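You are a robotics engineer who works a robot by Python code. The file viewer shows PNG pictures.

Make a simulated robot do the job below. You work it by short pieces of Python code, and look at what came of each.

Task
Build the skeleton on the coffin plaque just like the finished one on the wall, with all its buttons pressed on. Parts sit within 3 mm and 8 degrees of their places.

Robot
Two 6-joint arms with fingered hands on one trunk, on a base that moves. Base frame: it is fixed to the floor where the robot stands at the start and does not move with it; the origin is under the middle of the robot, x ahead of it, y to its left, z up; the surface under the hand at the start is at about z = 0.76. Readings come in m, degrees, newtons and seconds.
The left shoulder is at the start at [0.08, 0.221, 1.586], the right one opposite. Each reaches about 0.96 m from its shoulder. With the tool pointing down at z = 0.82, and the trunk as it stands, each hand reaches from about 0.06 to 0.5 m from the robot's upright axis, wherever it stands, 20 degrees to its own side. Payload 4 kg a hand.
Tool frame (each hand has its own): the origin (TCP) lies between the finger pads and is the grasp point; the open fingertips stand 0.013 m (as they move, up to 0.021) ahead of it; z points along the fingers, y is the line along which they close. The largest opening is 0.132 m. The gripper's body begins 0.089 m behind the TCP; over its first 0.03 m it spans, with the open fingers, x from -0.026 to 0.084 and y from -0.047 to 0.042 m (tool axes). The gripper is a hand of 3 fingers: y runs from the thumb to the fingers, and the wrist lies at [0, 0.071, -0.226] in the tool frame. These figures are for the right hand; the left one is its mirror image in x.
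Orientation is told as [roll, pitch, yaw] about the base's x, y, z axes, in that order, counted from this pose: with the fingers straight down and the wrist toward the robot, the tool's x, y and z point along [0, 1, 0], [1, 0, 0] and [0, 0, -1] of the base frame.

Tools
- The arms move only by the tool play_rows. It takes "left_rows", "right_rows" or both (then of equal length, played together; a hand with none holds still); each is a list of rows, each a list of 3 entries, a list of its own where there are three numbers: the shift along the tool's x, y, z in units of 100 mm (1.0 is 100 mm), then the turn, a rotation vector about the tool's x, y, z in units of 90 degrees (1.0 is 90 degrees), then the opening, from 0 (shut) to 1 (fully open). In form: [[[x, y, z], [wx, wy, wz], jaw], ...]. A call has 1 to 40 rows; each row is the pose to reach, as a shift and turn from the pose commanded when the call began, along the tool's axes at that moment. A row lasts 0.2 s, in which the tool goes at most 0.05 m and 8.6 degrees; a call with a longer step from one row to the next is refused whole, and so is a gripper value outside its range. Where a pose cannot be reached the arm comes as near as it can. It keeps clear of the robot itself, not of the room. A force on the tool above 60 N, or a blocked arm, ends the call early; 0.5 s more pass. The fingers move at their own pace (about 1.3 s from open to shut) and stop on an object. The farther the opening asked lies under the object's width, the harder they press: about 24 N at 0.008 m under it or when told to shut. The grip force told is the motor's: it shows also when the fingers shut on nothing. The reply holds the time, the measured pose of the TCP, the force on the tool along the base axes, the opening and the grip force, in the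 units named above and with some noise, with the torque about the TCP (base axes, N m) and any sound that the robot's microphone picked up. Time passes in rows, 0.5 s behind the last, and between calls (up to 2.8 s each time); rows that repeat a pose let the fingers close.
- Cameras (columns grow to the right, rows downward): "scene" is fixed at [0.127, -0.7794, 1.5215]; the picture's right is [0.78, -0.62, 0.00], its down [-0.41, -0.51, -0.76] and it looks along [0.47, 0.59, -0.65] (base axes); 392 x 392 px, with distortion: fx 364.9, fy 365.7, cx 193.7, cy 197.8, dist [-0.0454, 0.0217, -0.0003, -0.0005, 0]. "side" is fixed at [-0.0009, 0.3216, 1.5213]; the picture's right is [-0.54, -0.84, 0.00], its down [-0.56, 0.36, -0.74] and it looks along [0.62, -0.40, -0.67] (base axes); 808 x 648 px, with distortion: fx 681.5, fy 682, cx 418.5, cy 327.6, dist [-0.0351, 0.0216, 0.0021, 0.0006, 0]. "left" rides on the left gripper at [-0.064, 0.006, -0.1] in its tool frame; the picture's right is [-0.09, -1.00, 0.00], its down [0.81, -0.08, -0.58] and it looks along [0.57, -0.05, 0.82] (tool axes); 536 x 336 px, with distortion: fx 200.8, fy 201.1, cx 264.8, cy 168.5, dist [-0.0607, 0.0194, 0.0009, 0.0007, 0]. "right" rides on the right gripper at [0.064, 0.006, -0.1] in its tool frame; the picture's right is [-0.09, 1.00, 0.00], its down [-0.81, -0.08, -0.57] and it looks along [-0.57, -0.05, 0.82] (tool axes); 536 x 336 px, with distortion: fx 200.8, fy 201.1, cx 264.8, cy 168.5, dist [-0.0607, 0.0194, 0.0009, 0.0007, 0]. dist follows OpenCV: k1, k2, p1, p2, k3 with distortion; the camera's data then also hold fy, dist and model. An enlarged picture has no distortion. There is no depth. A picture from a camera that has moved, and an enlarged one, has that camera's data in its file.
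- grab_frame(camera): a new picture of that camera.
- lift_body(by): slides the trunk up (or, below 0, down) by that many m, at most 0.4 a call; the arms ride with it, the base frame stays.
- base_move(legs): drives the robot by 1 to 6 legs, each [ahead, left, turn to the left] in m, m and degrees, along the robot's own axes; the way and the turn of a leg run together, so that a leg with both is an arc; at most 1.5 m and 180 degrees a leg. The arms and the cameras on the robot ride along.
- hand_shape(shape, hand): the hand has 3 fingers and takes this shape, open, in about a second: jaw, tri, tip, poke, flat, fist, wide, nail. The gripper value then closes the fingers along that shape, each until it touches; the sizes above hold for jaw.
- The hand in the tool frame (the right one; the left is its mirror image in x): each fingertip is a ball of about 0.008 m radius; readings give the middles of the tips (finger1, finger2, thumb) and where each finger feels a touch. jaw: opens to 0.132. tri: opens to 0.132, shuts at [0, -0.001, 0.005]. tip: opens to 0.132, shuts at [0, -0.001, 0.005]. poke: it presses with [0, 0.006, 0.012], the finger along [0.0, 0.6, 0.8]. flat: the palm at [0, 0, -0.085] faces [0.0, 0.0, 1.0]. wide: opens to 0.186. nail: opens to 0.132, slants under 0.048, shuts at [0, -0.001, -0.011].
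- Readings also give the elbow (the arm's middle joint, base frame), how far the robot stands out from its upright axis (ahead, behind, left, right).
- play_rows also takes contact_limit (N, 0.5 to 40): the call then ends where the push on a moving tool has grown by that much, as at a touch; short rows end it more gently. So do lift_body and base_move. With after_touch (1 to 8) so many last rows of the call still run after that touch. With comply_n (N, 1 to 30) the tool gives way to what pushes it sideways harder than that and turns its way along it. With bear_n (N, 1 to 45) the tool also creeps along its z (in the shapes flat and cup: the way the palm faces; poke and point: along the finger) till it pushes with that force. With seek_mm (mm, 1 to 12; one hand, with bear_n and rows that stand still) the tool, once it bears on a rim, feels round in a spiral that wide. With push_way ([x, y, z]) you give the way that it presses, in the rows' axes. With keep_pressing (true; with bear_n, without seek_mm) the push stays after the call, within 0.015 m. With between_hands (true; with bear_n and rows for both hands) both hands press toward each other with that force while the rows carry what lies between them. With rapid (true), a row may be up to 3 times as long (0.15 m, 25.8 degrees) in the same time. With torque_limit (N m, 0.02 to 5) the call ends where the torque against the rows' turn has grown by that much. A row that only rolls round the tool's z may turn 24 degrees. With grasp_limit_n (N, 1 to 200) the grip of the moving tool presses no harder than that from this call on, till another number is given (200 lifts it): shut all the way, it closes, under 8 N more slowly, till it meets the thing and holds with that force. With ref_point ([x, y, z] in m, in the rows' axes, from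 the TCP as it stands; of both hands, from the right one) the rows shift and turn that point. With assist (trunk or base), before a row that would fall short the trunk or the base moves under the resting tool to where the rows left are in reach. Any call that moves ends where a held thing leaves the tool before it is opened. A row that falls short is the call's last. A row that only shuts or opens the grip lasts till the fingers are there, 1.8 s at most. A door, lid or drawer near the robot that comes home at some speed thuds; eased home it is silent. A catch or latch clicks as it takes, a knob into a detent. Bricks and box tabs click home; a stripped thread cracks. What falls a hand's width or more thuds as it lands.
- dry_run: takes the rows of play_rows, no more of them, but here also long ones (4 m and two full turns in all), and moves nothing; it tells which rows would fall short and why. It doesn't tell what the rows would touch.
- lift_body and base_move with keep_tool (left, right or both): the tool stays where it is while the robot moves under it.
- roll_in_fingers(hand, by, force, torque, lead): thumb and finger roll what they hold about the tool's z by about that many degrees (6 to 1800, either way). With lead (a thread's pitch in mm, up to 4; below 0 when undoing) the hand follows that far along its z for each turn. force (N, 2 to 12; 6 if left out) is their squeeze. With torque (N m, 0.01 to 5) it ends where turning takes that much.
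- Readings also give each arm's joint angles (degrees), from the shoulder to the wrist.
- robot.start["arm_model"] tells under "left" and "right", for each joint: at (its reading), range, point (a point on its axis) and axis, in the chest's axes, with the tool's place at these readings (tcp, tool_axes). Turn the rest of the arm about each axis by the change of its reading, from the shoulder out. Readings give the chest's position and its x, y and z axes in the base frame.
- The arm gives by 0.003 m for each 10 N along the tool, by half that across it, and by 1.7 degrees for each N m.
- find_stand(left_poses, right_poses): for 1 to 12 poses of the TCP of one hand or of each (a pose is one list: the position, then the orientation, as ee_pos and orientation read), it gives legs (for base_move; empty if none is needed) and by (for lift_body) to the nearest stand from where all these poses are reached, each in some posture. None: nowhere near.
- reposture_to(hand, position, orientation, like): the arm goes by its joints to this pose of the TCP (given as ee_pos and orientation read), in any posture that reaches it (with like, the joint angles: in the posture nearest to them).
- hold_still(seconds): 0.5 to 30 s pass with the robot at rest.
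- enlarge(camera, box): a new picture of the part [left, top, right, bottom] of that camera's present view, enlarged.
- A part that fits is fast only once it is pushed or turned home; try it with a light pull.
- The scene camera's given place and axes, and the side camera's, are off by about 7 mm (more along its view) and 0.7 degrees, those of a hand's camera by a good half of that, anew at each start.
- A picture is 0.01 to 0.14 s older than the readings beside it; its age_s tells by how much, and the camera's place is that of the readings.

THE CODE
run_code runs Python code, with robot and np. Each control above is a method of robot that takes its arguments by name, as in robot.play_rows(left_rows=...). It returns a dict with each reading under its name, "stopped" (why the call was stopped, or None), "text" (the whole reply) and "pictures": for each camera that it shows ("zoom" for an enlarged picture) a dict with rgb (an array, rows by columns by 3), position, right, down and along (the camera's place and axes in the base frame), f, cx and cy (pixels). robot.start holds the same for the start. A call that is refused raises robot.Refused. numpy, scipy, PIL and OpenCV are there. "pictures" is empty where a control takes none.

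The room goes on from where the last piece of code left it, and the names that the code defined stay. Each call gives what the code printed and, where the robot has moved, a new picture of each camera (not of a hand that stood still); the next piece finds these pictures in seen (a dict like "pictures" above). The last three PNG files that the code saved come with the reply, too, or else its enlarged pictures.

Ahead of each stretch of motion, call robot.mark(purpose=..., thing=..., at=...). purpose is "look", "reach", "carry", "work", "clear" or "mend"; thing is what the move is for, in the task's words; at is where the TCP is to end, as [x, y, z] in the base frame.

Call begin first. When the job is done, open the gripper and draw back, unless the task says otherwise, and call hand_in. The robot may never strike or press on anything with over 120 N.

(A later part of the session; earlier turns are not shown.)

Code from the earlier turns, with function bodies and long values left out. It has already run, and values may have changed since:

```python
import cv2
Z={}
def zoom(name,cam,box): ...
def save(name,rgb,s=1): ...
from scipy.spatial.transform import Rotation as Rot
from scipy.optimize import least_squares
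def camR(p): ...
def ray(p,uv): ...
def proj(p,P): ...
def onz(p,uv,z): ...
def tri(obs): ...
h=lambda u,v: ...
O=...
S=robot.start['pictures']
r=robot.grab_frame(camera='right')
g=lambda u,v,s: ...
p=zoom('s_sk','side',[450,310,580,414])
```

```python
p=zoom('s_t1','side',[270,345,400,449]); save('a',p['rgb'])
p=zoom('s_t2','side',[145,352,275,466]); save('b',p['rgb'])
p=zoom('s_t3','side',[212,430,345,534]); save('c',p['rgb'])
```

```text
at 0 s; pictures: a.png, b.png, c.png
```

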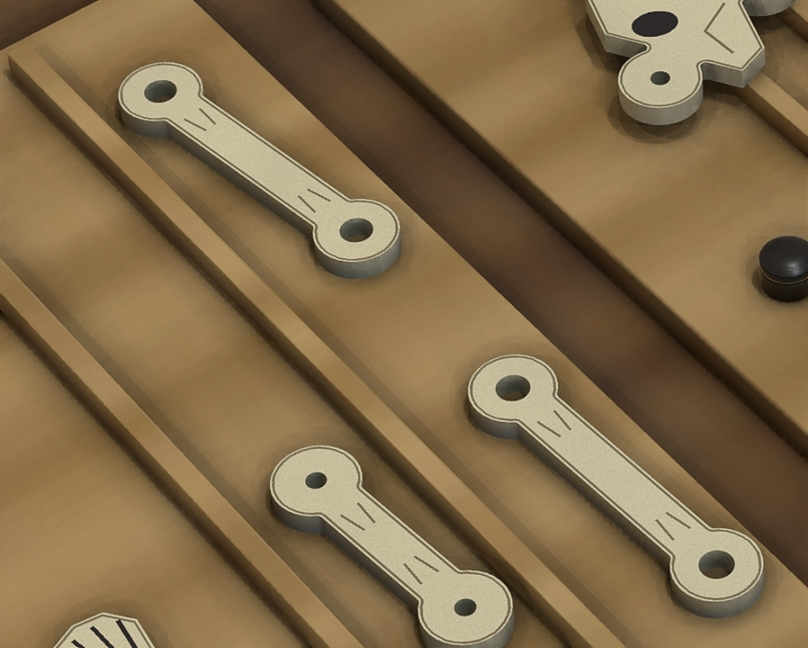

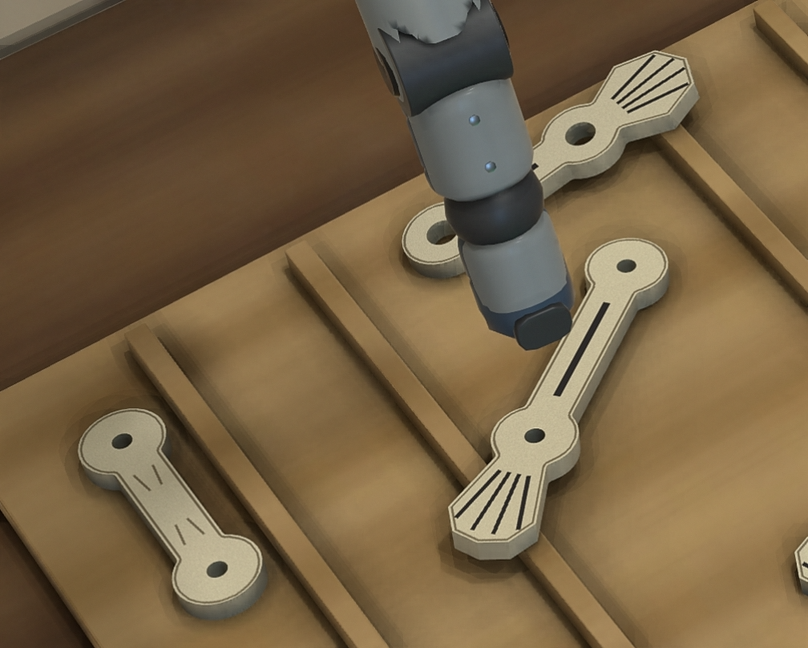

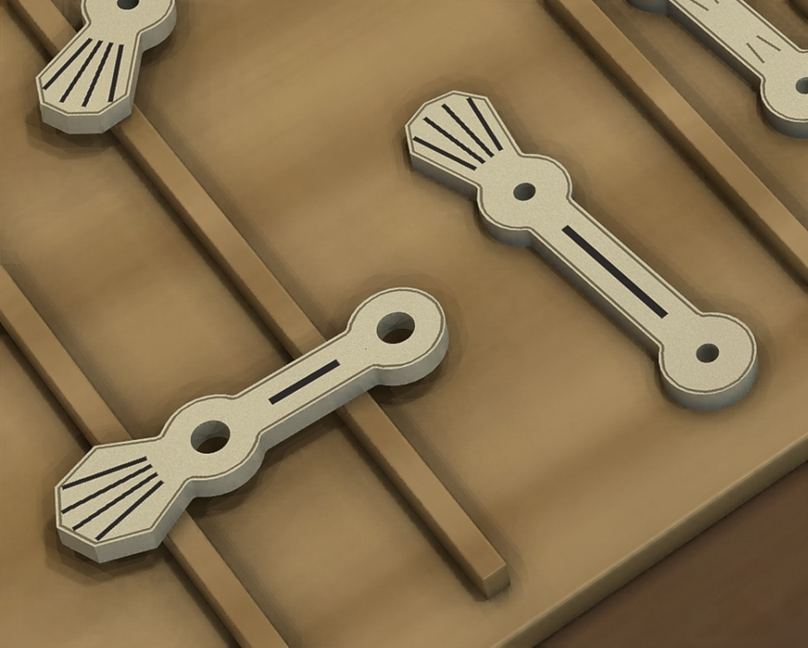

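```python
from scipy import ndimage as ndi
def hole(p,uv,rad,dark=True,ret=False):
    # sub-pixel ellipse of a dark hole in a bright face, by radial edges
    G=p['rgb'].astype(float).mean(2); G=ndi.gaussian_filter(G,0.6); c=np.array(uv,float)
    for it in range(3):
        pts=[]
        for a in np.linspace(0,2*np.pi,48,endpoint=False):
            t=np.arange(0,rad*1.55,0.1); d=np.array([np.cos(a),np.sin(a)])
            v=ndi.map_coordinates(G,[c[1]+t*d[1],c[0]+t*d[0]],order=1,mode='nearest')
            gr=ndi.gaussian_filter1d(v,6,order=1); gr[:int(rad*3)]=0
            hi=np.percentile(v,92); ok=ndi.maximum_filter1d(v,40,origin=-19)>hi-0.25*(hi-v.min())
            i=np.argmax(gr*ok); pts.append(c+t[i]*d)
        pts=np.array(pts); keep=np.ones(len(pts),bool)
        for j in range(4):
            (x,y),(A,B),ang=cv2.fitEllipse(pts[keep].astype(np.float32))
            ca,sa=np.cos(np.radians(ang)),np.sin(np.radians(ang)); q=(pts-[x,y])@np.array([[ca,-sa],[sa,ca]])
            e=(np.hypot(q[:,0]/(A/2),q[:,1]/(B/2))-1)*(A+B)/4
            keep=np.abs(e)<max(0.4,2.5*np.median(np.abs(e)))
        c=np.array([x,y])
    return (c,(A,B),keep.mean(),np.std(e[keep]),pts[keep]) if ret else c
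H={'rib_a':[('s_rib',(295,197),17)],'rib_b':[('s_rib',(546,361),17),('scene_t2',h(705,354),5)],'rib_s':[('s_rib',(212,402),17)],
'pel_a':[('s_pel',(342,216),10),('scene_t2',h(496,159),3)],'pel_b':[('s_pel',(411,358),10),('scene_t2',h(394,191),3)],'pel_s':[('s_pel',(510,250),10),('scene_t2',h(479,215),3)],
'th1_a':[('s_t1',(160,91),17),('scene_t1',h(677,351),4.5)],'th1_b':[('s_t1',(356,230),17),('scene_t1',h(592,417),4.5)],
'th2_a':[('s_t1',(513,387),17),('scene_t1',h(497,473),4.5)],'th2_b':[('s_t1',(716,564),17),('scene_t1',h(389,544),4.5)],
'ua1_a':[('s_t1',(316,480),11),('scene_t1',h(441,426),3)],'ua1_b':[('s_t1',(465,607),11),('scene_t1',h(367,475),3)],
'ua2_a':[('s_t2',(122,441),11),('scene_t1',h(417,199),3),('left_t1',h(307,531),4)],'ua2_b':[('s_t2',(217,569),11),('scene_t1',h(347,234),3),('left_t1',h(437,524),4)],
'sh1_k':[('s_t2',(626,266),11),('scene_t1',h(520,299),3),('left_t1',h(296,143),5)],'sh1_a':[('s_t2',(535,435),11),('scene_t1',h(408,288),3),('left_t1',h(448,310),5)],
'sh2_k':[('s_t3',(707,353),11),('scene_t1',h(224,468),3),('left_t1',h(968,92),5)],'sh2_a':[('s_t3',(524,191),11),('scene_t1',h(313,408),3),('left_t1',h(758,133),5)],
'fa1_e':[('s_t3',(395,327),19),('scene_t1',h(233,377),4.5),('left_t1',h(810,292),7)],'fa1_w':[('s_t3',(210,437),19),('scene_t1',h(186,343),4.5),('left_t1',h(793,430),7)],
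'fa2_e':[('scene_t1',h(537,249),4.5),('left_t1',h(197,266),7)],'fa2_w':[('s_t2',(580,133),16),('scene_t1',h(595,268),4.5),('left_t1',h(125,99),8)]}
OB={}
for k,o in H.items():
    OB[k]=[]
    for n,uv,rad in o:
        c,ax,kp,sd,_=hole(Z[n],uv,rad,ret=True)
        if np.linalg.norm(c-uv)>2: print('far',k,n,c,uv); c=np.array(uv,float)
        OB[k].append((n,c))
        if n.startswith('s_'):
            P=onz(Z[n],c,0.762); print(k,'dia mm',round(max(ax)/Z[n]['f']*((P-Z[n]['position'])@Z[n]['along'])*1000,2),round(kp,2),round(sd,2))
for k,o in O.items(): OB[k]=[(n,np.array(uv,float)) for n,uv in o]
cams=['side','scene','left','right']
def corr(p,c):
    q=dict(p); R=Rot.from_rotvec(c[3:]).as_matrix()@camR(p); q['position']=np.array(p['position'])+c[:3]; q['right'],q['down'],q['along']=R.T; return q
keys=[k for k in OB if len(OB[k])>1]
X0=np.concatenate([np.zeros(24)]+[tri([(Z[n],uv) for n,uv in OB[k]])[0] for k in keys])
flat=['rib_b','th1_a','th1_b','th2_a','th2_b','ua1_a','ua1_b','ua2_a','ua2_b','sh2_k','sh2_a']
low=['wrL','elL','shL','shR','elR','wrR','sp','hipL','hipR','knL','knR']
def res(X):
    C={c:X[6*i:6*i+6] for i,c in enumerate(cams)}; P=dict(zip(keys,X[24:].reshape(-1,3))); r=[]
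    ZZ={n:corr(p,C[p['cam']]) for n,p in Z.items()}
    for k in keys:
        for n,uv in OB[k]: r+=list((proj(ZZ[n],P[k])[0]-uv)/(1.0 if k in O and n.startswith('side') else 0.4))
    for c in cams:
        s=1 if c in('side','scene') else .55
        r+=list(C[c][:3]/(0.005*s))+list(C[c][3:]/np.radians(0.45*s))
    for grp in (flat,low):
        z=np.array([P[k][2] for k in grp]); r+=list((z-z.mean())/0.0001)
    return np.array(r)
so=least_squares(res,X0,x_scale=0.001); print(so.cost,len(so.fun))
CC={c:so.x[6*i:6*i+6] for i,c in enumerate(cams)}
for c in cams: print(c,CC[c][:3]*1000,np.degrees(CC[c][3:]))
PT=dict(zip(keys,so.x[24:].reshape(-1,3)))
for k in ('rib_a','rib_s'): PT[k]=onz(corr(Z['s_rib'],CC['side']),OB[k][0][1],PT['rib_b'][2])
for k in PT: print(k,PT[k])
```

```text
rib_a dia mm 8.22 1.0 0.08
rib_b dia mm 8.25 1.0 0.08
rib_s dia mm 8.22 1.0 0.08
pel_a dia mm 5.01 1.0 0.08
pel_b dia mm 5.03 1.0 0.06
pel_s dia mm 5.01 1.0 0.08
th1_a dia mm 8.36 1.0 0.07
th1_b dia mm 8.34 1.0 0.06
th2_a dia mm 8.3 1.0 0.08
th2_b dia mm 8.26 1.0 0.08
ua1_a dia mm 5.07 1.0 0.05
ua1_b dia mm 5.06 1.0 0.05
ua2_a dia mm 5.39 1.0 0.06
ua2_b dia mm 5.38 1.0 0.07
sh1_k dia mm 5.15 1.0 0.08
sh1_a dia mm 5.26 1.0 0.06
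sh2_k dia mm 5.07 1.0 0.05
sh2_a dia mm 5.11 1.0 0.06
fa1_e dia mm 8.64 1.0 0.06
fa1_w dia mm 8.78 1.0 0.08
fa2_w dia mm 8.58 1.0 0.07
17.351723513219465 230
side [-3.5619 -0.8347  1.6069] [-0.1604  0.028   0.25  ]
scene [ 2.7437  2.0371 -3.0058] [ 0.728  -0.0251 -0.0492]
left [-2.0212  0.8717  4.2391] [ 0.0924  0.0695 -0.512 ]
right [ 2.2687 -1.2354 -3.8159] [-0.0054  0.0782  0.1841]
rib_b [ 0.708  -0.2086  0.7763]
pel_a [ 0.7188 -0.0413  0.7843]
pel_b [ 0.6639 -0.0304  0.7842]
pel_s [ 0.6844 -0.0713  0.7842]
th1_a [0.7343 0.074  0.7763]
th1_b [0.665  0.0543 0.7763]
th2_a [0.6    0.0464 0.7763]
th2_b [0.5292 0.0328 0.7763]
ua1_a [0.5994 0.0978 0.7763]
ua1_b [0.5487 0.0861 0.7763]
ua2_a [0.7083 0.295  0.7763]
ua2_b [0.6568 0.2875 0.7763]
sh1_k [0.6951 0.1675 0.7774]
sh1_a [0.6494 0.209  0.7828]
sh2_k [0.4958 0.1383 0.7763]
sh2_a [0.5561 0.1533 0.7763]
fa1_e [0.5321 0.1937 0.7843]
fa1_w [0.5276 0.2375 0.7843]
fa2_e [0.732  0.2037 0.7773]
fa2_w [0.7415 0.1609 0.7823]
eyeL [ 0.8668 -0.4253  0.7901]
eyeR [ 0.8708 -0.4531  0.79  ]
wrL [ 0.8083 -0.3536  0.784 ]
elL [ 0.7655 -0.3634  0.784 ]
shL [ 0.7938 -0.4072  0.784 ]
shR [ 0.8053 -0.4905  0.784 ]
elR [ 0.7855 -0.5386  0.784 ]
wrR [ 0.7426 -0.5487  0.784 ]
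sp [ 0.734  -0.4578  0.784 ]
hipL [ 0.6945 -0.4349  0.784 ]
hipR [ 0.702  -0.4905  0.784 ]
knL [ 0.6302 -0.4022  0.784 ]
knR [ 0.6383 -0.5242  0.784 ]
anL [ 0.5813 -0.4403  0.7903]
anR [ 0.5763 -0.5242  0.7902]
rib_a [ 0.7905 -0.1925  0.7763]
rib_s [ 0.7367 -0.1357  0.7763]
at 0 s; pictures: none, as the robot has not moved
```

```python
AM=robot.start['arm_model']
R0=np.array([[0,1,0],[1,0,0],[0,0,-1.]]).T
def Rori(o): return Rot.from_euler('xyz',o,degrees=True).as_matrix()@R0
def oriR(R): return Rot.from_matrix(R@R0.T).as_euler('xyz',degrees=True)
def rv(a,ang):
    a=np.asarray(a,float); K=np.array([[0,-a[2],a[1]],[a[2],0,-a[0]],[-a[1],a[0],0]]); return np.eye(3)+np.sin(ang)*K+(1-np.cos(ang))*K@K
ACT=[0,1,3,4,5,6]
def FK(hand,q,pts=False):
    m=AM[hand]; R=np.eye(3); t=np.zeros(3); out=[]
    for i in ACT:
        a=np.array(m['axis'][i]); a=a/np.linalg.norm(a); p=np.array(m['point'][i]); out.append(R@p+t)
        Ri=rv(a,np.radians(q[i]-m['at'][i])); t=R@(p-Ri@p)+t; R=R@Ri
    P=R@np.array(m['tcp'])+t; Rt=R@np.array(m['tool_axes']).T
    return (P,Rt,out) if pts else (P,Rt)
print(FK('right',[0,39.34,0,35.41,0,-114.62,0],True))
print(FK('right',[10,39.34,0,35.41,10,-114.62,0]),FK('left',[10,39.34,0,35.41,10,-114.62,0]))
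print(FK('left',[0,0,0,0,0,0,0],True))
for poses in ([[0.87,-0.44,0.8,0,0,90],[0.68,0.29,0.78,0,0,90],[0.76,-0.545,0.8,0,0,100]],):
    print(robot.find_stand(right_poses=poses)['text']); print(robot.find_stand(left_poses=poses)['text'])
```

```text
(array([ 0.5935, -0.2204, -0.616 ]), array([[-0.0001,  1.    ,  0.0058],
       [ 1.    ,  0.0001, -0.0005],
       [-0.0005,  0.0058, -1.    ]]), [array([ 0.0741, -0.2201,  0.1041]), array([ 0.0744, -0.2202,  0.0005]), array([ 0.3424, -0.2202, -0.2645]), array([ 0.4383, -0.2203, -0.3296]), array([ 0.6628, -0.2203, -0.39  ]), array([ 0.6182, -0.2203, -0.4439])])
(array([ 0.5937, -0.2699, -0.6125]), array([[ 0.2153,  0.9758,  0.0385],
       [ 0.962 , -0.2187,  0.1633],
       [ 0.1678,  0.0019, -0.9858]])) (array([ 0.5937,  0.2707, -0.6127]), array([[-0.2155,  0.9758,  0.0386],
       [ 0.9618,  0.2189, -0.1643],
       [-0.1687,  0.0017, -0.9857]]))
(array([ 0.1686,  0.2211, -0.9347]), array([[-0.0001,  0.7638,  0.6455],
       [ 1.    ,  0.0003, -0.0002],
       [-0.0004,  0.6455, -0.7638]]), [array([0.0741, 0.2215, 0.1039]), array([0.0744, 0.2215, 0.0003]), array([ 0.1137,  0.2214, -0.3745]), array([ 0.0761,  0.2212, -0.4842]), array([ 0.077 ,  0.2212, -0.7167]), array([ 0.0772,  0.2212, -0.7868])])
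legs: None
by: None
legs: None
by: None
at 0 s; pictures: scene, side
```

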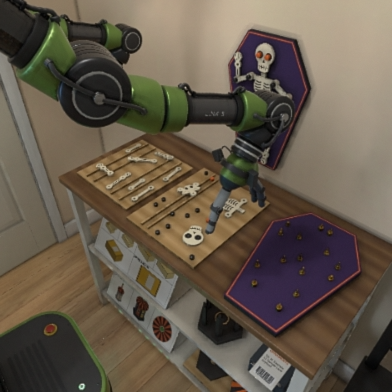

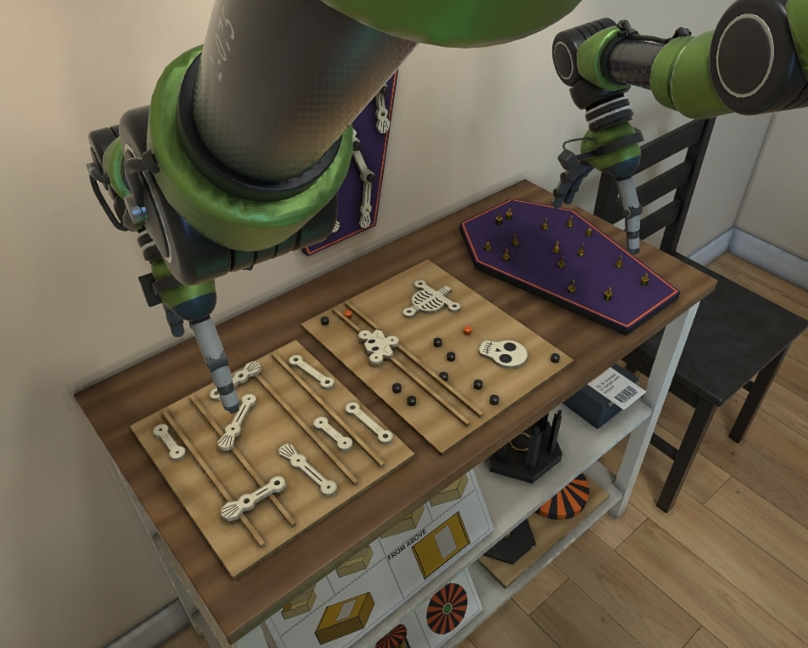

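```python
GEO={}
for hand in ('left','right'):
    P,R,o=FK(hand,[0]*7,True)
    GEO[hand]=dict(sh=o[1],el=o[2]-o[1],fo=o[4]-o[2],w=R.T@(o[4]-P),R=R)
print(GEO['left'])
LIM=np.array(AM['left']['range'])
def IK(hand,P,R,chest,head):
    # P,R in base frame; returns list of (q,elbow,wrist)
    G=GEO[hand]; sg=1 if hand=='left' else -1
    Rc=rv([0,0,1],np.radians(head)); Pc=Rc.T@(P-chest); Rt=Rc.T@R
    W=Pc+Rt@G['w']; d=W-G['sh']; q1=np.arctan2(d[1],d[0]); r=np.hypot(d[0],d[1]); zz=d[2]
    l1=np.hypot(G['el'][0],G['el'][2]); l2=np.hypot(G['fo'][0],G['fo'][2]); D=np.hypot(r,zz)
    if D>=l1+l2: return [],D
    a1=np.arctan2(G['el'][0],-G['el'][2]); a2=np.arctan2(G['fo'][0],-G['fo'][2])
    b=np.arccos((D*D-l1*l1-l2*l2)/(2*l1*l2)); g=np.arctan2(r,-zz)-np.arctan2(l2*np.sin(b),l1+l2*np.cos(b))
    q2=g-a1; q4=b+a1-a2
    R3=rv([0,0,1],q1)@rv([0,-1,0],q2+q4); M=R3.T@Rt@G['R'].T
    A,B,C=Rot.from_matrix(M).as_euler('ZYZ'); out=[]
    el=chest+Rc@(G['sh']+rv([0,0,1],q1)@rv([0,-1,0],q2)@G['el'])
    wr=lambda a:(a+np.pi)%(2*np.pi)-np.pi
    for A_,B_,C_ in ((A,B,C),(wr(A+np.pi),-B,wr(C+np.pi))):
        out.append((np.degrees([sg*q1,q2,0,q4,sg*A_,-B_,sg*C_]),el,chest+Rc@W))
    return out,D
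st=robot.start
for hand in ('left','right'):
    print(IK(hand,np.array(st[hand+'_ee_pos']),Rori(st[hand+'_orientation']),np.array(st['chest position']),0)[0][0], st[hand+'_joint angles'])
def margin(hand,P,yaw,chest,head,both=False):
    s,D=IK(hand,np.array(P),Rori([0,0,yaw]),chest,head)
    if not s: return -100*(D-0.72)*10,None
    q,el,W=s[0]
    m=min(min(q[i]-LIM[i,0],LIM[i,1]-q[i]) for i in (0,1,4,5,6)); m=min(m,(0.722-D)*1000,147-q[3],(el[2]-0.9)*500,abs(q[5])-5)
    return m,q
ang=lambda a,b:np.degrees(np.arctan2(*(PT[b]-PT[a])[[1,0]]))
mid=lambda a,b,f=.5:PT[a]*(1-f)+PT[b]*f
bones={'th1':('th1_a','th1_b'),'th2':('th2_a','th2_b'),'ua1':('ua1_a','ua1_b'),'ua2':('ua2_a','ua2_b'),'sh1':('sh1_k','sh1_a'),'sh2':('sh2_k','sh2_a'),'fa1':('fa1_e','fa1_w'),'fa2':('fa2_e','fa2_w')}
dest={'thL':('hipL','knL'),'thR':('hipR','knR'),'uaL':('shL','elL'),'uaR':('shR','elR'),'shL':('knL','anL'),'shR':('knR','anR'),'faL':('elL','wrL'),'faR':('elR','wrR')}
for k,v in {**bones,**dest}.items(): print(k,mid(*v),round(ang(*v),1),round(np.linalg.norm(PT[v[0]]-PT[v[1]])*1000,1))
def score(hand,chest,head,verbose=False):
    M={}
    for k,v in {**bones,**dest}.items():
        M[k]=[min(margin(hand,mid(*v)*[1,1,0]+[0,0,z],ang(*v)+s,chest,head)[0] for z in (0.77,0.83)) for s in (90,-90)]
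    tot=[]
    for t in ('th','ua','sh','fa'):
        def pair(a,b):
            if t in('th','ua'): return min(max(M[a]),max(M[b]))
            return max(min(M[a][i],M[b][i]) for i in (0,1))
        tot.append(max(min(pair(t+'1',t+'L'),pair(t+'2',t+'R')),min(pair(t+'1',t+'R'),pair(t+'2',t+'L'))))
    if verbose: print({k:np.round(v).tolist() for k,v in M.items()})
    return min(tot)
import itertools
for hand in ('left','right'):
    out=[]
    for y,head,z in itertools.product(np.arange(-0.5,0.2,0.05),(-25,-10,8,25,40),(1.2,1.28,1.36)):
        rel=np.radians(head-7.8); ext=0.14*abs(np.cos(rel))+0.12*abs(np.sin(rel))+0.10
        x=0.432-0.137*y-ext-0.04
        out.append((round(score(hand,np.array([x,y,z]),head),1),round(x,3),round(y,2),head,z))
    print(hand,sorted(out,reverse=True)[:8]); print([o for o in sorted(out,reverse=True) if o[3]==8][:4])
```

```text
{'sh': array([0.0744, 0.2215, 0.0003]), 'el': array([ 0.0393, -0.0001, -0.3748]), 'fo': array([-0.0367, -0.0002, -0.3422]), 'w': array([ 0.    ,  0.0707, -0.2256]), 'R': array([[-0.0001,  0.7638,  0.6455],
       [ 1.    ,  0.0003, -0.0002],
       [-0.0004,  0.6455, -0.7638]])}
(array([  -0.0857,   41.214 ,    0.    ,   30.8956,    0.036 , -112.4118,    0.0727]), array([0.3569, 0.2204, 1.3304]), array([0.6713, 0.2201, 1.1904])) [0.0, 39.3, 0.0, 35.4, 0.0, -114.6, 0.0]
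(array([  14.5703,   37.6437,    0.    ,   37.653 ,  -10.3404, -114.3124,  -15.4371]), array([ 0.332 , -0.2862,  1.3138]), array([ 0.6433, -0.367 ,  1.1915])) [14.6, 36.4, 0.0, 40.8, -10.3, -115.8, -15.9]
th1 [0.6997 0.0641 0.7763] -164.1 72.1
th2 [0.5646 0.0396 0.7763] -169.1 72.1
ua1 [0.5741 0.092  0.7763] -167.1 52.0
ua2 [0.6826 0.2912 0.7763] -171.8 52.0
sh1 [0.6723 0.1883 0.7801] 137.8 62.0
sh2 [0.5259 0.1458 0.7763] 14.0 62.1
fa1 [0.5299 0.2156 0.7843] 95.8 44.1
fa2 [0.7367 0.1823 0.7798] -77.4 44.1
thL [ 0.6624 -0.4185  0.784 ] 153.0 72.1
thR [ 0.6701 -0.5073  0.784 ] -152.1 72.0
uaL [ 0.7796 -0.3853  0.784 ] 122.8 52.1
uaR [ 0.7954 -0.5145  0.784 ] -112.3 52.0
shL [ 0.6058 -0.4212  0.7871] -142.1 62.4
shR [ 0.6073 -0.5242  0.7871] 180.0 62.3
faL [ 0.7869 -0.3585  0.784 ] 12.8 43.9
faR [ 0.7641 -0.5436  0.784 ] -166.8 44.1
left [(np.float64(-7.1), np.float64(0.2), np.float64(-0.35), 8, 1.36), (np.float64(-8.6), np.float64(0.163), np.float64(-0.3), -10, 1.36), (np.float64(-9.9), np.float64(0.178), np.float64(-0.4), 25, 1.28), (np.float64(-10.4), np.float64(0.144), np.float64(-0.25), -25, 1.36), (np.float64(-10.9), np.float64(0.206), np.float64(-0.4), 8, 1.36), (np.float64(-12.7), np.float64(0.213), np.float64(-0.45), 8, 1.36), (np.float64(-12.9), np.float64(0.193), np.float64(-0.3), 8, 1.28), (np.float64(-13.0), np.float64(0.17), np.float64(-0.35), -10, 1.36)]
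[(np.float64(-7.1), np.float64(0.2), np.float64(-0.35), 8, 1.36), (np.float64(-10.9), np.float64(0.206), np.float64(-0.4), 8, 1.36), (np.float64(-12.7), np.float64(0.213), np.float64(-0.45), 8, 1.36), (np.float64(-12.9), np.float64(0.193), np.float64(-0.3), 8, 1.28)]
right [(np.float64(-5.8), np.float64(0.138), np.float64(0.1), 8, 1.36), (np.float64(-6.2), np.float64(0.109), np.float64(0.1), 25, 1.36), (np.float64(-8.9), np.float64(0.103), np.float64(0.05), 40, 1.36), (np.float64(-9.7), np.float64(0.102), np.float64(0.15), 25, 1.28), (np.float64(-10.3), np.float64(0.145), np.float64(0.05), 8, 1.36), (np.float64(-10.5), np.float64(0.13), np.float64(-0.05), 25, 1.36), (np.float64(-10.8), np.float64(0.116), np.float64(0.05), 25, 1.36), (np.float64(-11.1), np.float64(0.131), np.float64(0.15), 8, 1.28)]
[(np.float64(-5.8), np.float64(0.138), np.float64(0.1), 8, 1.36), (np.float64(-10.3), np.float64(0.145), np.float64(0.05), 8, 1.36), (np.float64(-11.1), np.float64(0.131), np.float64(0.15), 8, 1.28), (np.float64(-12.5), np.float64(0.152), np.float64(-0.0), 8, 1.36)]
at 0 s; pictures: none, as the robot has not moved
```

```python
for hand,x,y,head in (('right',0.138,0.1,8),('right',0.145,0.05,8),('left',0.2,-0.35,8)):
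  for z in (1.2,1.28,1.36):
    print(hand,x,y,head,z); score(hand,np.array([x,y,z]),head,True)
ch=np.array([0.145,0.05,1.28])
for k,v in {**bones,**dest}.items():
    for s in (90,-90):
        so_,D=IK('right',mid(*v)*[1,1,0]+[0,0,0.78],Rori([0,0,ang(*v)+s]),ch,8)
        print(k,round((ang(*v)+s+180)%360-180),round(D,3),(np.round(so_[0][0]),np.round(so_[0][1],2)) if so_ else None)
```

```text
right 0.138 0.1 8 1.2
{'th1': [-18.0, -15.0], 'th2': [-37.0, -34.0], 'ua1': [-35.0, -30.0], 'ua2': [-0.0, -15.0], 'sh1': [-24.0, -40.0], 'sh2': [-30.0, -36.0], 'fa1': [-34.0, -36.0], 'fa2': [-32.0, -14.0], 'thL': [-10.0, -12.0], 'thR': [-29.0, -11.0], 'uaL': [5.0, -12.0], 'uaR': [-63.0, 7.0], 'shL': [-45.0, -31.0], 'shR': [-27.0, -15.0], 'faL': [0.0, -16.0], 'faR': [-46.0, 26.0]}
right 0.138 0.1 8 1.28
{'th1': [4.0, -2.0], 'th2': [2.0, -14.0], 'ua1': [3.0, -15.0], 'ua2': [27.0, -6.0], 'sh1': [6.0, -29.0], 'sh2': [-20.0, 2.0], 'fa1': [4.0, -28.0], 'fa2': [-21.0, 11.0], 'thL': [-2.0, 8.0], 'thR': [-18.0, 12.0], 'uaL': [26.0, -3.0], 'uaR': [-87.0, 9.0], 'shL': [-34.0, 4.0], 'shR': [-17.0, 20.0], 'faL': [29.0, -6.0], 'faR': [-71.0, 35.0]}
right 0.138 0.1 8 1.36
{'th1': [13.0, 7.0], 'th2': [13.0, -4.0], 'ua1': [16.0, -5.0], 'ua2': [37.0, -14.0], 'sh1': [8.0, -17.0], 'sh2': [-11.0, 22.0], 'fa1': [34.0, -18.0], 'fa2': [-17.0, 14.0], 'thL': [7.0, 18.0], 'thR': [-28.0, 16.0], 'uaL': [36.0, -19.0], 'uaR': [-119.0, 4.0], 'shL': [-22.0, 6.0], 'shR': [-6.0, 40.0], 'faL': [39.0, -21.0], 'faR': [-103.0, -4.0]}
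right 0.145 0.05 8 1.2
{'th1': [-17.0, -12.0], 'th2': [-36.0, -32.0], 'ua1': [-34.0, -26.0], 'ua2': [8.0, -12.0], 'sh1': [-20.0, -37.0], 'sh2': [-30.0, -35.0], 'fa1': [-29.0, -31.0], 'fa2': [-27.0, -8.0], 'thL': [-15.0, -18.0], 'thR': [-34.0, -19.0], 'uaL': [-5.0, -17.0], 'uaR': [-30.0, 3.0], 'shL': [-47.0, -35.0], 'shR': [-29.0, -23.0], 'faL': [-6.0, -17.0], 'faR': [-9.0, 11.0]}
right 0.145 0.05 8 1.28
{'th1': [7.0, -4.0], 'th2': [2.0, -17.0], 'ua1': [4.0, -17.0], 'ua2': [32.0, -8.0], 'sh1': [1.0, -26.0], 'sh2': [-22.0, 3.0], 'fa1': [7.0, -23.0], 'fa2': [-15.0, 16.0], 'thL': [-2.0, 4.0], 'thR': [-24.0, 15.0], 'uaL': [25.0, -8.0], 'uaR': [-56.0, 5.0], 'shL': [-37.0, 3.0], 'shR': [-21.0, 13.0], 'faL': [25.0, -9.0], 'faR': [-35.0, 36.0]}
right 0.145 0.05 8 1.36
{'th1': [17.0, 5.0], 'th2': [18.0, -8.0], 'ua1': [21.0, -8.0], 'ua2': [34.0, -43.0], 'sh1': [3.0, -13.0], 'sh2': [-13.0, 26.0], 'fa1': [33.0, -13.0], 'fa2': [-34.0, 20.0], 'thL': [7.0, 13.0], 'thR': [-11.0, 19.0], 'uaL': [35.0, 3.0], 'uaR': [-89.0, 7.0], 'shL': [-25.0, 11.0], 'shR': [-10.0, 37.0], 'faL': [35.0, 3.0], 'faR': [-69.0, 27.0]}
left 0.2 -0.35 8 1.2
{'th1': [-18.0, -14.0], 'th2': [-37.0, -34.0], 'ua1': [-35.0, -29.0], 'ua2': [2.0, -14.0], 'sh1': [-23.0, -39.0], 'sh2': [-29.0, -36.0], 'fa1': [-33.0, -35.0], 'fa2': [-30.0, -12.0], 'thL': [-10.0, -13.0], 'thR': [-31.0, -13.0], 'uaL': [2.0, -13.0], 'uaR': [-55.0, 6.0], 'shL': [-46.0, -32.0], 'shR': [-27.0, -17.0], 'faL': [-1.0, -16.0], 'faR': [-37.0, 22.0]}
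left 0.2 -0.35 8 1.28
{'th1': [5.0, -2.0], 'th2': [2.0, -14.0], 'ua1': [3.0, -15.0], 'ua2': [28.0, -5.0], 'sh1': [5.0, -29.0], 'sh2': [-21.0, 2.0], 'fa1': [4.0, -27.0], 'fa2': [-19.0, 12.0], 'thL': [-2.0, 7.0], 'thR': [-20.0, 13.0], 'uaL': [26.0, -4.0], 'uaR': [-80.0, 8.0], 'shL': [-35.0, 5.0], 'shR': [-18.0, 18.0], 'faL': [28.0, -7.0], 'faR': [-62.0, 35.0]}
left 0.2 -0.35 8 1.36
{'th1': [14.0, 7.0], 'th2': [14.0, -5.0], 'ua1': [17.0, -6.0], 'ua2': [38.0, -21.0], 'sh1': [7.0, -16.0], 'sh2': [-11.0, 23.0], 'fa1': [34.0, -17.0], 'fa2': [-22.0, 16.0], 'thL': [7.0, 16.0], 'thR': [-20.0, 17.0], 'uaL': [36.0, -15.0], 'uaR': [-112.0, 11.0], 'shL': [-23.0, 7.0], 'shR': [-7.0, 40.0], 'faL': [38.0, -15.0], 'faR': [-95.0, 5.0]}
th1 -74 0.566 (array([ -10.,   19.,    0.,   89.,   41., -102.,  103.]), array([ 0.4 , -0.11,  0.94]))
th1 106 0.588 (array([ -26.,   23.,    0.,   83.,  -42., -113.,  -87.]), array([ 0.4 , -0.06,  0.95]))
th2 -79 0.447 (array([ -13.,   -2.,    0.,  116.,   40., -101.,  113.]), array([ 0.27, -0.15,  0.9 ]))
th2 101 0.488 (array([ -33.,    5.,    0.,  107.,  -44., -126.,  -82.]), array([ 0.3 , -0.11,  0.91]))
ua1 -77 0.473 (array([-20.,   3.,   0., 110.,  39., -98., 116.]), array([ 0.3 , -0.13,  0.91]))
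ua1 103 0.522 (array([ -38.,   11.,    0.,   99.,  -42., -127.,  -78.]), array([ 0.33, -0.08,  0.92]))
ua2 -82 0.645 (array([-33.,  33.,   0.,  65.,  34., -77., 121.]), array([ 0.43, -0.  ,  0.99]))
ua2 98 0.724 None
sh1 -132 0.55 (array([-30.,  16.,   0.,  93.,   7., -69., 170.]), array([ 0.36, -0.07,  0.93]))
sh1 48 0.675 (array([ -32.,   40.,    0.,   53.,   -7., -133.,  -10.]), array([0.46, 0.02, 1.02]))
sh2 104 0.53 (array([ -47.,   13.,    0.,   97.,  -40., -131.,  -70.]), array([ 0.32, -0.06,  0.92]))
sh2 -76 0.466 (array([-31.,   1.,   0., 112.,  36., -93., 123.]), array([ 0.29, -0.13,  0.91]))
fa1 -174 0.504 (array([ -52.,    8.,    0.,  104.,  -32.,  -86., -131.]), array([ 0.29, -0.08,  0.91]))
fa1 6 0.586 (array([ -39.,   22.,    0.,   83.,   35., -132.,   60.]), array([ 0.37, -0.03,  0.95]))
fa2 13 0.715 (array([ -25.,   54.,    0.,   27.,   15., -119.,   23.]), array([0.53, 0.02, 1.09]))
fa2 -167 0.597 (array([ -30.,   24.,    0.,   80.,  -17.,  -68., -154.]), array([ 0.4 , -0.04,  0.95]))
thL -117 0.571 (array([  48.,   19.,    0.,   88.,   42., -111.,   91.]), array([ 0.37, -0.26,  0.94]))
thL 63 0.559 (array([  32.,   18.,    0.,   90.,  -42., -106., -100.]), array([ 0.39, -0.22,  0.93]))
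thR -62 0.672 (array([  50.,   40.,    0.,   55.,   17., -131.,   27.]), array([ 0.45, -0.34,  1.02]))
thR 118 0.555 (array([  45.,   17.,    0.,   91.,  -17.,  -72., -154.]), array([ 0.37, -0.24,  0.93]))
uaL -147 0.607 (array([ 37.,  26.,   0.,  78.,  35., -84., 120.]), array([ 0.42, -0.26,  0.96]))
uaL 33 0.678 (array([  26.,   41.,    0.,   52.,  -34., -117.,  -60.]), array([ 0.51, -0.24,  1.02]))
uaR -22 0.772 None
uaR 158 0.645 (array([ 42.,  33.,   0.,  65.,   9., -60., 166.]), array([ 0.45, -0.29,  0.99]))
shL -52 0.581 (array([  47.,   21.,    0.,   85.,   15., -145.,   23.]), array([ 0.38, -0.27,  0.95]))
shL 128 0.466 (array([  42.,    1.,    0.,  112.,  -12.,  -75., -162.]), array([ 0.29, -0.18,  0.91]))
shR -90 0.628 (array([  59.,   30.,    0.,   71.,   32., -130.,   54.]), array([ 0.39, -0.33,  0.98]))
shR 90 0.54 (array([  48.,   14.,    0.,   95.,  -30.,  -82., -133.]), array([ 0.35, -0.24,  0.93]))
faL 103 0.604 (array([  22.,   26.,    0.,   78.,  -35.,  -84., -120.]), array([ 0.44, -0.21,  0.96]))
faL -77 0.674 (array([  34.,   40.,    0.,   54.,   34., -117.,   61.]), array([ 0.49, -0.28,  1.02]))
faR -77 0.751 None
faR 103 0.652 (array([  40.,   35.,    0.,   63.,  -29.,  -69., -132.]), array([ 0.46, -0.29,  1.  ]))
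at 0 s; pictures: none, as the robot has not moved
```

```python
import time
ZT=0.7763
sk=corr(Z['s_sk'],CC['side'])
PT['sk_a']=onz(sk,(370,229.5),ZT);PT['sk_b']=onz(sk,(344,301.5),ZT);PT['sk_chin']=onz(sk,(179,243),ZT);PT['sk_top']=onz(sk,(479,285),ZT)
for k in ('sk_a','sk_b','sk_chin','sk_top'): print(k,PT[k])
BT={}
for k,n,uv in [('b1','side_b',(296,188)),('b2','side_b',(379,277)),('b3','side_b',(334,400)),('b4','side_b',(547,449)),('b5','side_b',(649,545)),('b6','side_b',(42,472)),('b7','side_b',(134,551)),('b8','s_sk',(654,286)),('b9','s_pel',(91,117)),('o1','side_b',(482,115)),('o2','s_pel',(234,78))]:
    BT[k]=onz(corr(Z[n],CC['side']),uv,ZT+0.004); print(k,BT[k])
sd=corr(S['side'],CC['side'])
for n,uv in [('FL',(229,643)),('FR',(716,283)),('BR',(524,180)),('BL',(74,393))]: print(n,onz(sd,uv,0.763))
wrap=lambda a:(a+180)%360-180
PT['rib_m']=mid('rib_a','rib_b');PT['pel_m']=mid('pel_a','pel_b');PT['sk_m']=mid('sk_a','sk_b');PT['shM']=mid('shL','shR');PT['hipM']=mid('hipL','hipR');PT['eyeM']=mid('eyeL','eyeR')
big={'rib':(mid('rib_s','rib_m',.6),ang('rib_s','rib_m'),mid('sp','shM',.6),ang('sp','shM')),'pel':(mid('pel_m','pel_s',.4),ang('pel_m','pel_s'),mid('hipM','sp',.4),ang('hipM','sp')),'sk':(PT['sk_m'],ang('sk_chin','sk_top'),PT['eyeM'],ang('sp','shM'))}
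print(big)
ZS=(1.26,1.3,1.34,1.38,1.42,1.46,1.5)
def best_z(hand,P,yaw,x,y,head):
    return max((min(margin(hand,P*[1,1,0]+[0,0,zz],yaw,np.array([x,y,z]),head)[0] for zz in (0.77,0.83)),z) for z in ZS)
def table(hand,x,y,head):
    M={k:[best_z(hand,mid(*v),ang(*v)+s,x,y,head) for s in (90,-90)] for k,v in {**bones,**dest}.items()}
    for k,(p0,a0,p1,a1) in big.items():
        M[k+'0']=[best_z(hand,p0,a0+s,x,y,head) for s in (90,-90,0,180)];M[k+'1']=[best_z(hand,p1,a1+s,x,y,head) for s in (90,-90,0,180)]
    return M
def tot(M):
    T={}
    for t in ('th','ua','sh','fa'):
        def pair(a,b):
            if t in('th','ua'): return min(max(M[a])[0],max(M[b])[0])
            return max(min(M[a][i][0],M[b][i][0]) for i in (0,1))
        T[t]=max(min(pair(t+'1',t+'L'),pair(t+'2',t+'R')),min(pair(t+'1',t+'R'),pair(t+'2',t+'L')))
    for k in big: T[k]=max(min(M[k+'0'][i][0],M[k+'1'][i][0]) for i in (0,1))
    return {k:round(float(v)) for k,v in T.items()}
for y in (-0.45,-0.4,-0.35,-0.3,-0.25):
    x=0.428-0.137*y-0.285
    print(round(x,3),y,tot(table('left',x,y,8)))
M=table('left',0.191,-0.35,8)
for k in M: print(k,[(round(a),b) for a,b in M[k]])
```

```text
sk_a [ 0.5782 -0.2254  0.7763]
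sk_b [ 0.561  -0.2036  0.7763]
sk_chin [ 0.6004 -0.1811  0.7763]
sk_top [ 0.5474 -0.236   0.7763]
b1 [ 0.649  -0.1349  0.7803]
b2 [ 0.6105 -0.1343  0.7803]
b3 [ 0.581  -0.1006  0.7803]
b4 [ 0.5398 -0.1348  0.7803]
b5 [ 0.5019 -0.1367  0.7803]
b6 [ 0.5986 -0.0281  0.7803]
b7 [ 0.5653 -0.0332  0.7803]
b8 [ 0.5206 -0.27    0.7803]
b9 [ 0.7923 -0.0059  0.7803]
o1 [ 0.6462 -0.1917  0.7803]
o2 [ 0.786  -0.0455  0.7803]
FL [0.3802 0.3216 0.763 ]
FR [ 0.5203 -0.6566  0.763 ]
BR [ 0.9926 -0.5942  0.763 ]
BL [0.8623 0.3849 0.763 ]
{'rib': (array([ 0.7442, -0.1746,  0.7763]), np.float64(-79.08856699446038), array([ 0.7733, -0.4524,  0.784 ]), np.float64(7.789097899255901)), 'pel': (array([ 0.6886, -0.05  ,  0.7842]), np.float64(-101.0989404403484), array([ 0.7125, -0.4607,  0.784 ]), np.float64(7.830872776726676)), 'sk': (array([ 0.5696, -0.2145,  0.7763]), np.float64(-133.9828438698154), array([ 0.8688, -0.4392,  0.79  ]), np.float64(7.789097899255901))}
0.205 -0.45 {'th': 27, 'ua': 1, 'sh': -2, 'fa': 28, 'rib': 0, 'pel': 4, 'sk': -1}
0.198 -0.4 {'th': 25, 'ua': 6, 'sh': 0, 'fa': 25, 'rib': -2, 'pel': 0, 'sk': -3}
0.191 -0.35 {'th': 24, 'ua': 10, 'sh': -3, 'fa': 21, 'rib': -6, 'pel': -5, 'sk': -5}
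0.184 -0.3 {'th': 18, 'ua': 12, 'sh': -6, 'fa': 11, 'rib': -10, 'pel': -6, 'sk': -28}
0.177 -0.25 {'th': 13, 'ua': -21, 'sh': -8, 'fa': -25, 'rib': -7, 'pel': -6, 'sk': -55}
th1 [(27, 1.46), (21, 1.46)]
th2 [(32, 1.5), (14, 1.5)]
ua1 [(35, 1.5), (13, 1.5)]
ua2 [(36, 1.34), (0, 1.3)]
sh1 [(14, 1.5), (-11, 1.38)]
sh2 [(9, 1.5), (41, 1.5)]
fa1 [(49, 1.46), (6, 1.5)]
fa2 [(-14, 1.3), (21, 1.46)]
thL [(16, 1.42), (27, 1.46)]
thR [(-15, 1.3), (24, 1.46)]
uaL [(34, 1.34), (0, 1.3)]
uaR [(-80, 1.26), (10, 1.34)]
shL [(-4, 1.46), (14, 1.5)]
shR [(-3, 1.38), (46, 1.42)]
faL [(40, 1.38), (-2, 1.3)]
faR [(-62, 1.26), (35, 1.26)]
rib0 [(-7, 1.42), (20, 1.5), (11, 1.46), (34, 1.46)]
rib1 [(38, 1.34), (-10, 1.26), (-19, 1.26), (39, 1.34)]
pel0 [(-6, 1.46), (24, 1.5), (38, 1.5), (17, 1.5)]
pel1 [(44, 1.38), (-5, 1.34), (-8, 1.34), (45, 1.38)]
sk0 [(-5, 1.5), (38, 1.5), (40, 1.5), (7, 1.5)]
sk1 [(-3, 1.26), (-78, 1.26), (-94, 1.26), (17, 1.26)]
at 0 s; pictures: none, as the robot has not moved
```

```python
for n,uv in [('chair leg1',(192,181)),('chair leg2',(228,249)),('lamp',(255,222)),('leg left',(25,213)),('skirting a',(160,268)),('skirting b',(350,248)),('blk',(0,300)),('blk2',(70,290))]:
    print(n,onz(S['right'],uv,0.0))
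for n,uv in [('chair f1',(663,512)),('chair f2',(735,441)),('corner',(730,255)),('tbl leg',(618,516))]: print(n,onz(sd,uv,0.0))
p=zoom('r_room','right',[0,140,330,336]); save('a',p['rgb'],1.5)
p=zoom('r_peg','right',[400,52,490,108]); save('b',p['rgb'],2)
Zs=Z['side_p1']['rgb']; save('c',Zs[260:460,70:320],4)
```

```text
chair leg1 [ 0.0015 -1.1047  0.    ]
chair leg2 [ 0.0892 -1.911   0.    ]
lamp [ 0.3813 -1.5599  0.    ]
leg left [-1.4821 -1.3062  0.    ]
skirting a [-0.6914 -2.2001  0.    ]
skirting b [ 1.2053 -2.0043  0.    ]
blk [-3.0771 -2.7843  0.    ]
blk2 [-2.0437 -2.6372  0.    ]
chair f1 [ 0.4838 -0.7444  0.    ]
chair f2 [ 0.5348 -1.0945  0.    ]
corner [ 1.1337 -1.8252  0.    ]
tbl leg [ 0.5382 -0.6377  0.    ]
at 0 s; pictures: a.png, b.png, c.png
```

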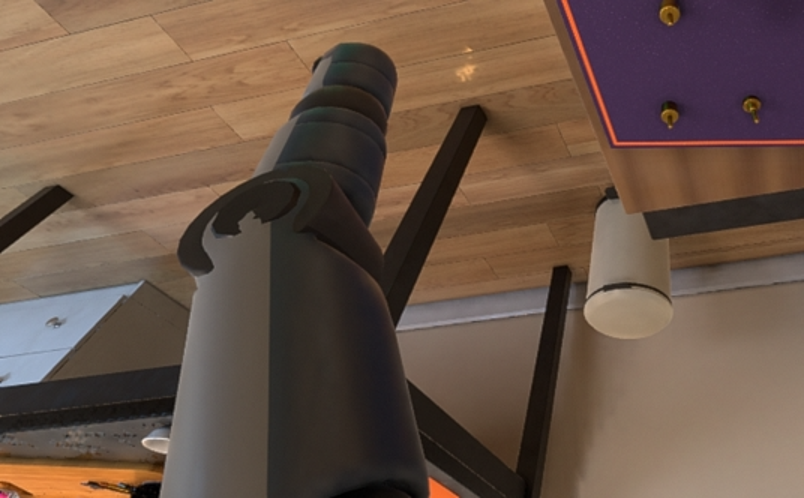

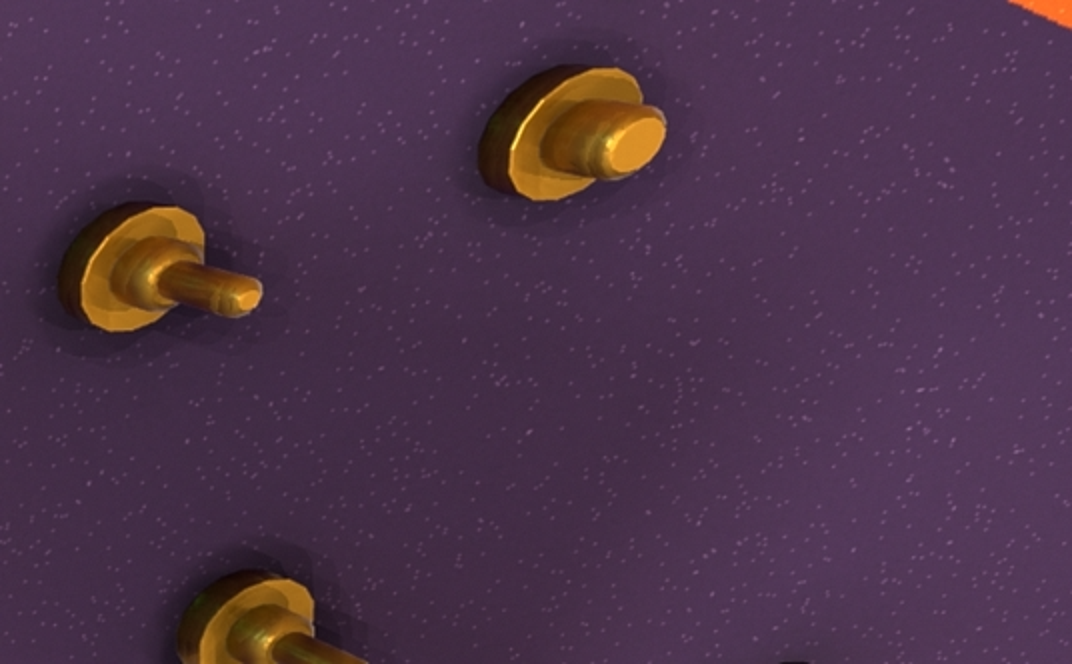

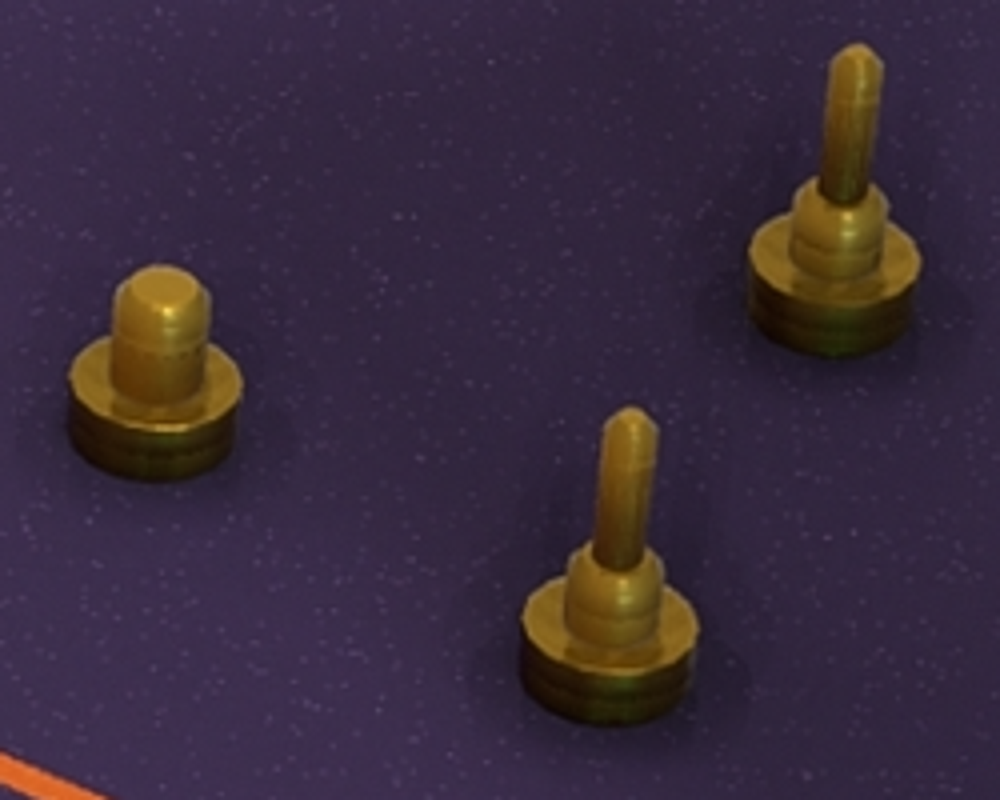

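```python
PD=dict(rc=6.5,hc=5.0,hh=11.3,rt=3.6,ht=11.0,hw=13.9,rw=2.6,rp=2.1,hp=24.3,rtip=1.1,ch=2.2)
PEGS=list(O.keys())
def prof(k,D):
    if k[:2] in('ey','an'): segs=[[(D['rc'],0),(D['rc'],D['hh'])],[(D['rp'],D['hh']),(D['rp'],D['hp']-D['ch']),(D['rtip'],D['hp'])]]
    elif k[:2]=='wr': segs=[[(D['rc'],0),(D['rc'],D['hc'])],[(D['rt'],D['hc']),(D['rt'],D['hw']-D['ch']),(D['rw'],D['hw'])]]
    else: segs=[[(D['rc'],0),(D['rc'],D['hc'])],[(D['rt'],D['hc']),(D['rt'],D['ht']-D['ch']),(D['rw'],D['ht'])],[(D['rp'],D['ht']),(D['rp'],D['hp']-D['ch']),(D['rtip'],D['hp'])]]
    return segs
CIRC=np.c_[np.cos(np.linspace(0,2*np.pi,40,endpoint=False)),np.sin(np.linspace(0,2*np.pi,40,endpoint=False))]
def hulls(p,P,segs,R=np.eye(3)):
    out=[]
    for s in segs:
        X=np.vstack([np.c_[CIRC*r,np.full(len(CIRC),z)] for r,z in s])/1000@R.T+P
        uv=proj(p,X); idx=cv2.convexHull(uv.astype(np.float32),returnPoints=False)[:,0]; out.append(uv[idx])
    return out
def sdist(hs,pts):
    d=np.full(len(pts),1e9)
    for hl in hs:
        e=np.roll(hl,-1,0)-hl; L=np.linalg.norm(e,axis=1); m=L>1e-6; n=np.c_[e[m,1],-e[m,0]]/L[m,None]; c=hl.mean(0)
        n*=np.sign(((hl[m]-c)*n).sum(1))[:,None]
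        d=np.minimum(d,(pts@n.T-(hl[m]*n).sum(1)).max(1))
    return d
import contourpy
def contours(F,lev): return [c for c in contourpy.contour_generator(z=F).lines(lev) if len(c)>12]
def outline(hs,step=2.0):
    pts=[];ns=[]
    for hl in hs:
        e=np.roll(hl,-1,0)-hl; L=np.linalg.norm(e,axis=1); s=np.r_[0,np.cumsum(L)]; t=np.arange(0,s[-1],step); i=np.clip(np.searchsorted(s,t,'right')-1,0,len(hl)-1)
        q=hl[i]+e[i]*((t-s[i])/np.maximum(L[i],1e-9))[:,None]; n=np.c_[e[i,1],-e[i,0]]/np.maximum(L[i],1e-9)[:,None]; n*=np.sign(((q-hl.mean(0))*n).sum(1))[:,None]
        pts.append(q);ns.append(n)
    pts=np.vstack(pts);ns=np.vstack(ns); m=sdist(hs,pts)>-0.05
    return pts[m],ns[m]
def goldF(p):
    I=ndi.gaussian_filter(p['rgb'].astype(float),(0.6,0.6,0)); return I[...,1]-I[...,2]
def edges(F,pts,ns,w,thr=2.0):
    t=np.arange(-w,w+.01,0.25); X=pts[:,None]+ns[:,None]*t[None,:,None]
    V=ndi.map_coordinates(F,[X[...,1],X[...,0]],order=1,mode='nearest'); Gd=-ndi.gaussian_filter1d(V,3,axis=1,order=1)*4
    i=np.argmax(Gd,1); r=np.arange(len(pts)); ok=(i>0)&(i<len(t)-1)&(Gd[r,i]>thr)&(pts[:,0]>w)&(pts[:,1]>w)&(pts[:,0]<F.shape[1]-w)&(pts[:,1]<F.shape[0]-w)
    j=np.clip(i,1,len(t)-2); a,b,c=Gd[r,j-1],Gd[r,j],Gd[r,j+1]; off=0.5*(a-c)/np.minimum(a-2*b+c,-1e-9)*0.25
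    return (pts+ns*(t[j]+off)[:,None])[ok],ok
def drawh(img,hs,s=1,col=(0,255,255)):
    pts,_=outline(hs,0.7)
    for u,v in (pts+.5)*s-.5:
        if 0<=u<img.shape[1]-1 and 0<=v<img.shape[0]-1: img[int(round(v)),int(round(u))]=col
def up(rgb,s): return cv2.resize(rgb,None,fx=s,fy=s,interpolation=cv2.INTER_CUBIC)
PG={k:np.r_[PT[k][:2],0.779] for k in PEGS}
views=[('side_p1',PEGS[:12]),('side_p2',['sp','hipL','hipR','knL','knR','anL','anR']),('r_peg',['wrL','elL']),('r_p1',['wrL','elL','shL','eyeL','eyeR'])]
names=list(PD); FF={n:goldF(Z[n]) for n,_ in views}
inst=[(n,k) for n,ks in views for k in ks]; sh=np.zeros((len(inst),2))
for it in range(4):
    E=[]
    for i,(n,k) in enumerate(inst):
        p=corr(Z[n],CC[Z[n]['cam']]); hs=[x+sh[i] for x in hulls(p,PG[k],prof(k,PD))]; E.append((p,edges(FF[n],*outline(hs),3 if it<2 else 2)[0]))
    def res(X):
        D=dict(zip(names,X[:len(names)])); s=X[len(names):].reshape(-1,2)
        return np.concatenate([sdist([x+s[i] for x in hulls(E[i][0],PG[k],prof(k,D))],E[i][1]) for i,(n,k) in enumerate(inst)])
    so=least_squares(res,np.r_[[PD[n] for n in names],sh.ravel()],loss='soft_l1',f_scale=0.3,max_nfev=8)
    PD=dict(zip(names,so.x[:len(names)])); sh=so.x[len(names):].reshape(-1,2)
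    print({k:round(float(v),2) for k,v in PD.items()},np.std(so.fun))
img=up(Z['r_peg']['rgb'],2)
for i,(n,k) in enumerate(inst):
    if n=='r_peg': drawh(img,[x+sh[i] for x in hulls(E[i][0],PG[k],prof(k,PD))],2)
save('a',img)
img=up(Z['side_p1']['rgb'],2)
for i,(n,k) in enumerate(inst):
    if n=='side_p1': drawh(img,[x+sh[i] for x in hulls(E[i][0],PG[k],prof(k,PD))],2)
save('b',img[180:950,100:1100])
```

```text
Traceback (most recent call last):
  File "code16", line 23, in <module>
    import contourpy
ModuleNotFoundError: No module named 'contourpy'
at 0 s; pictures: none, as the robot has not moved
```

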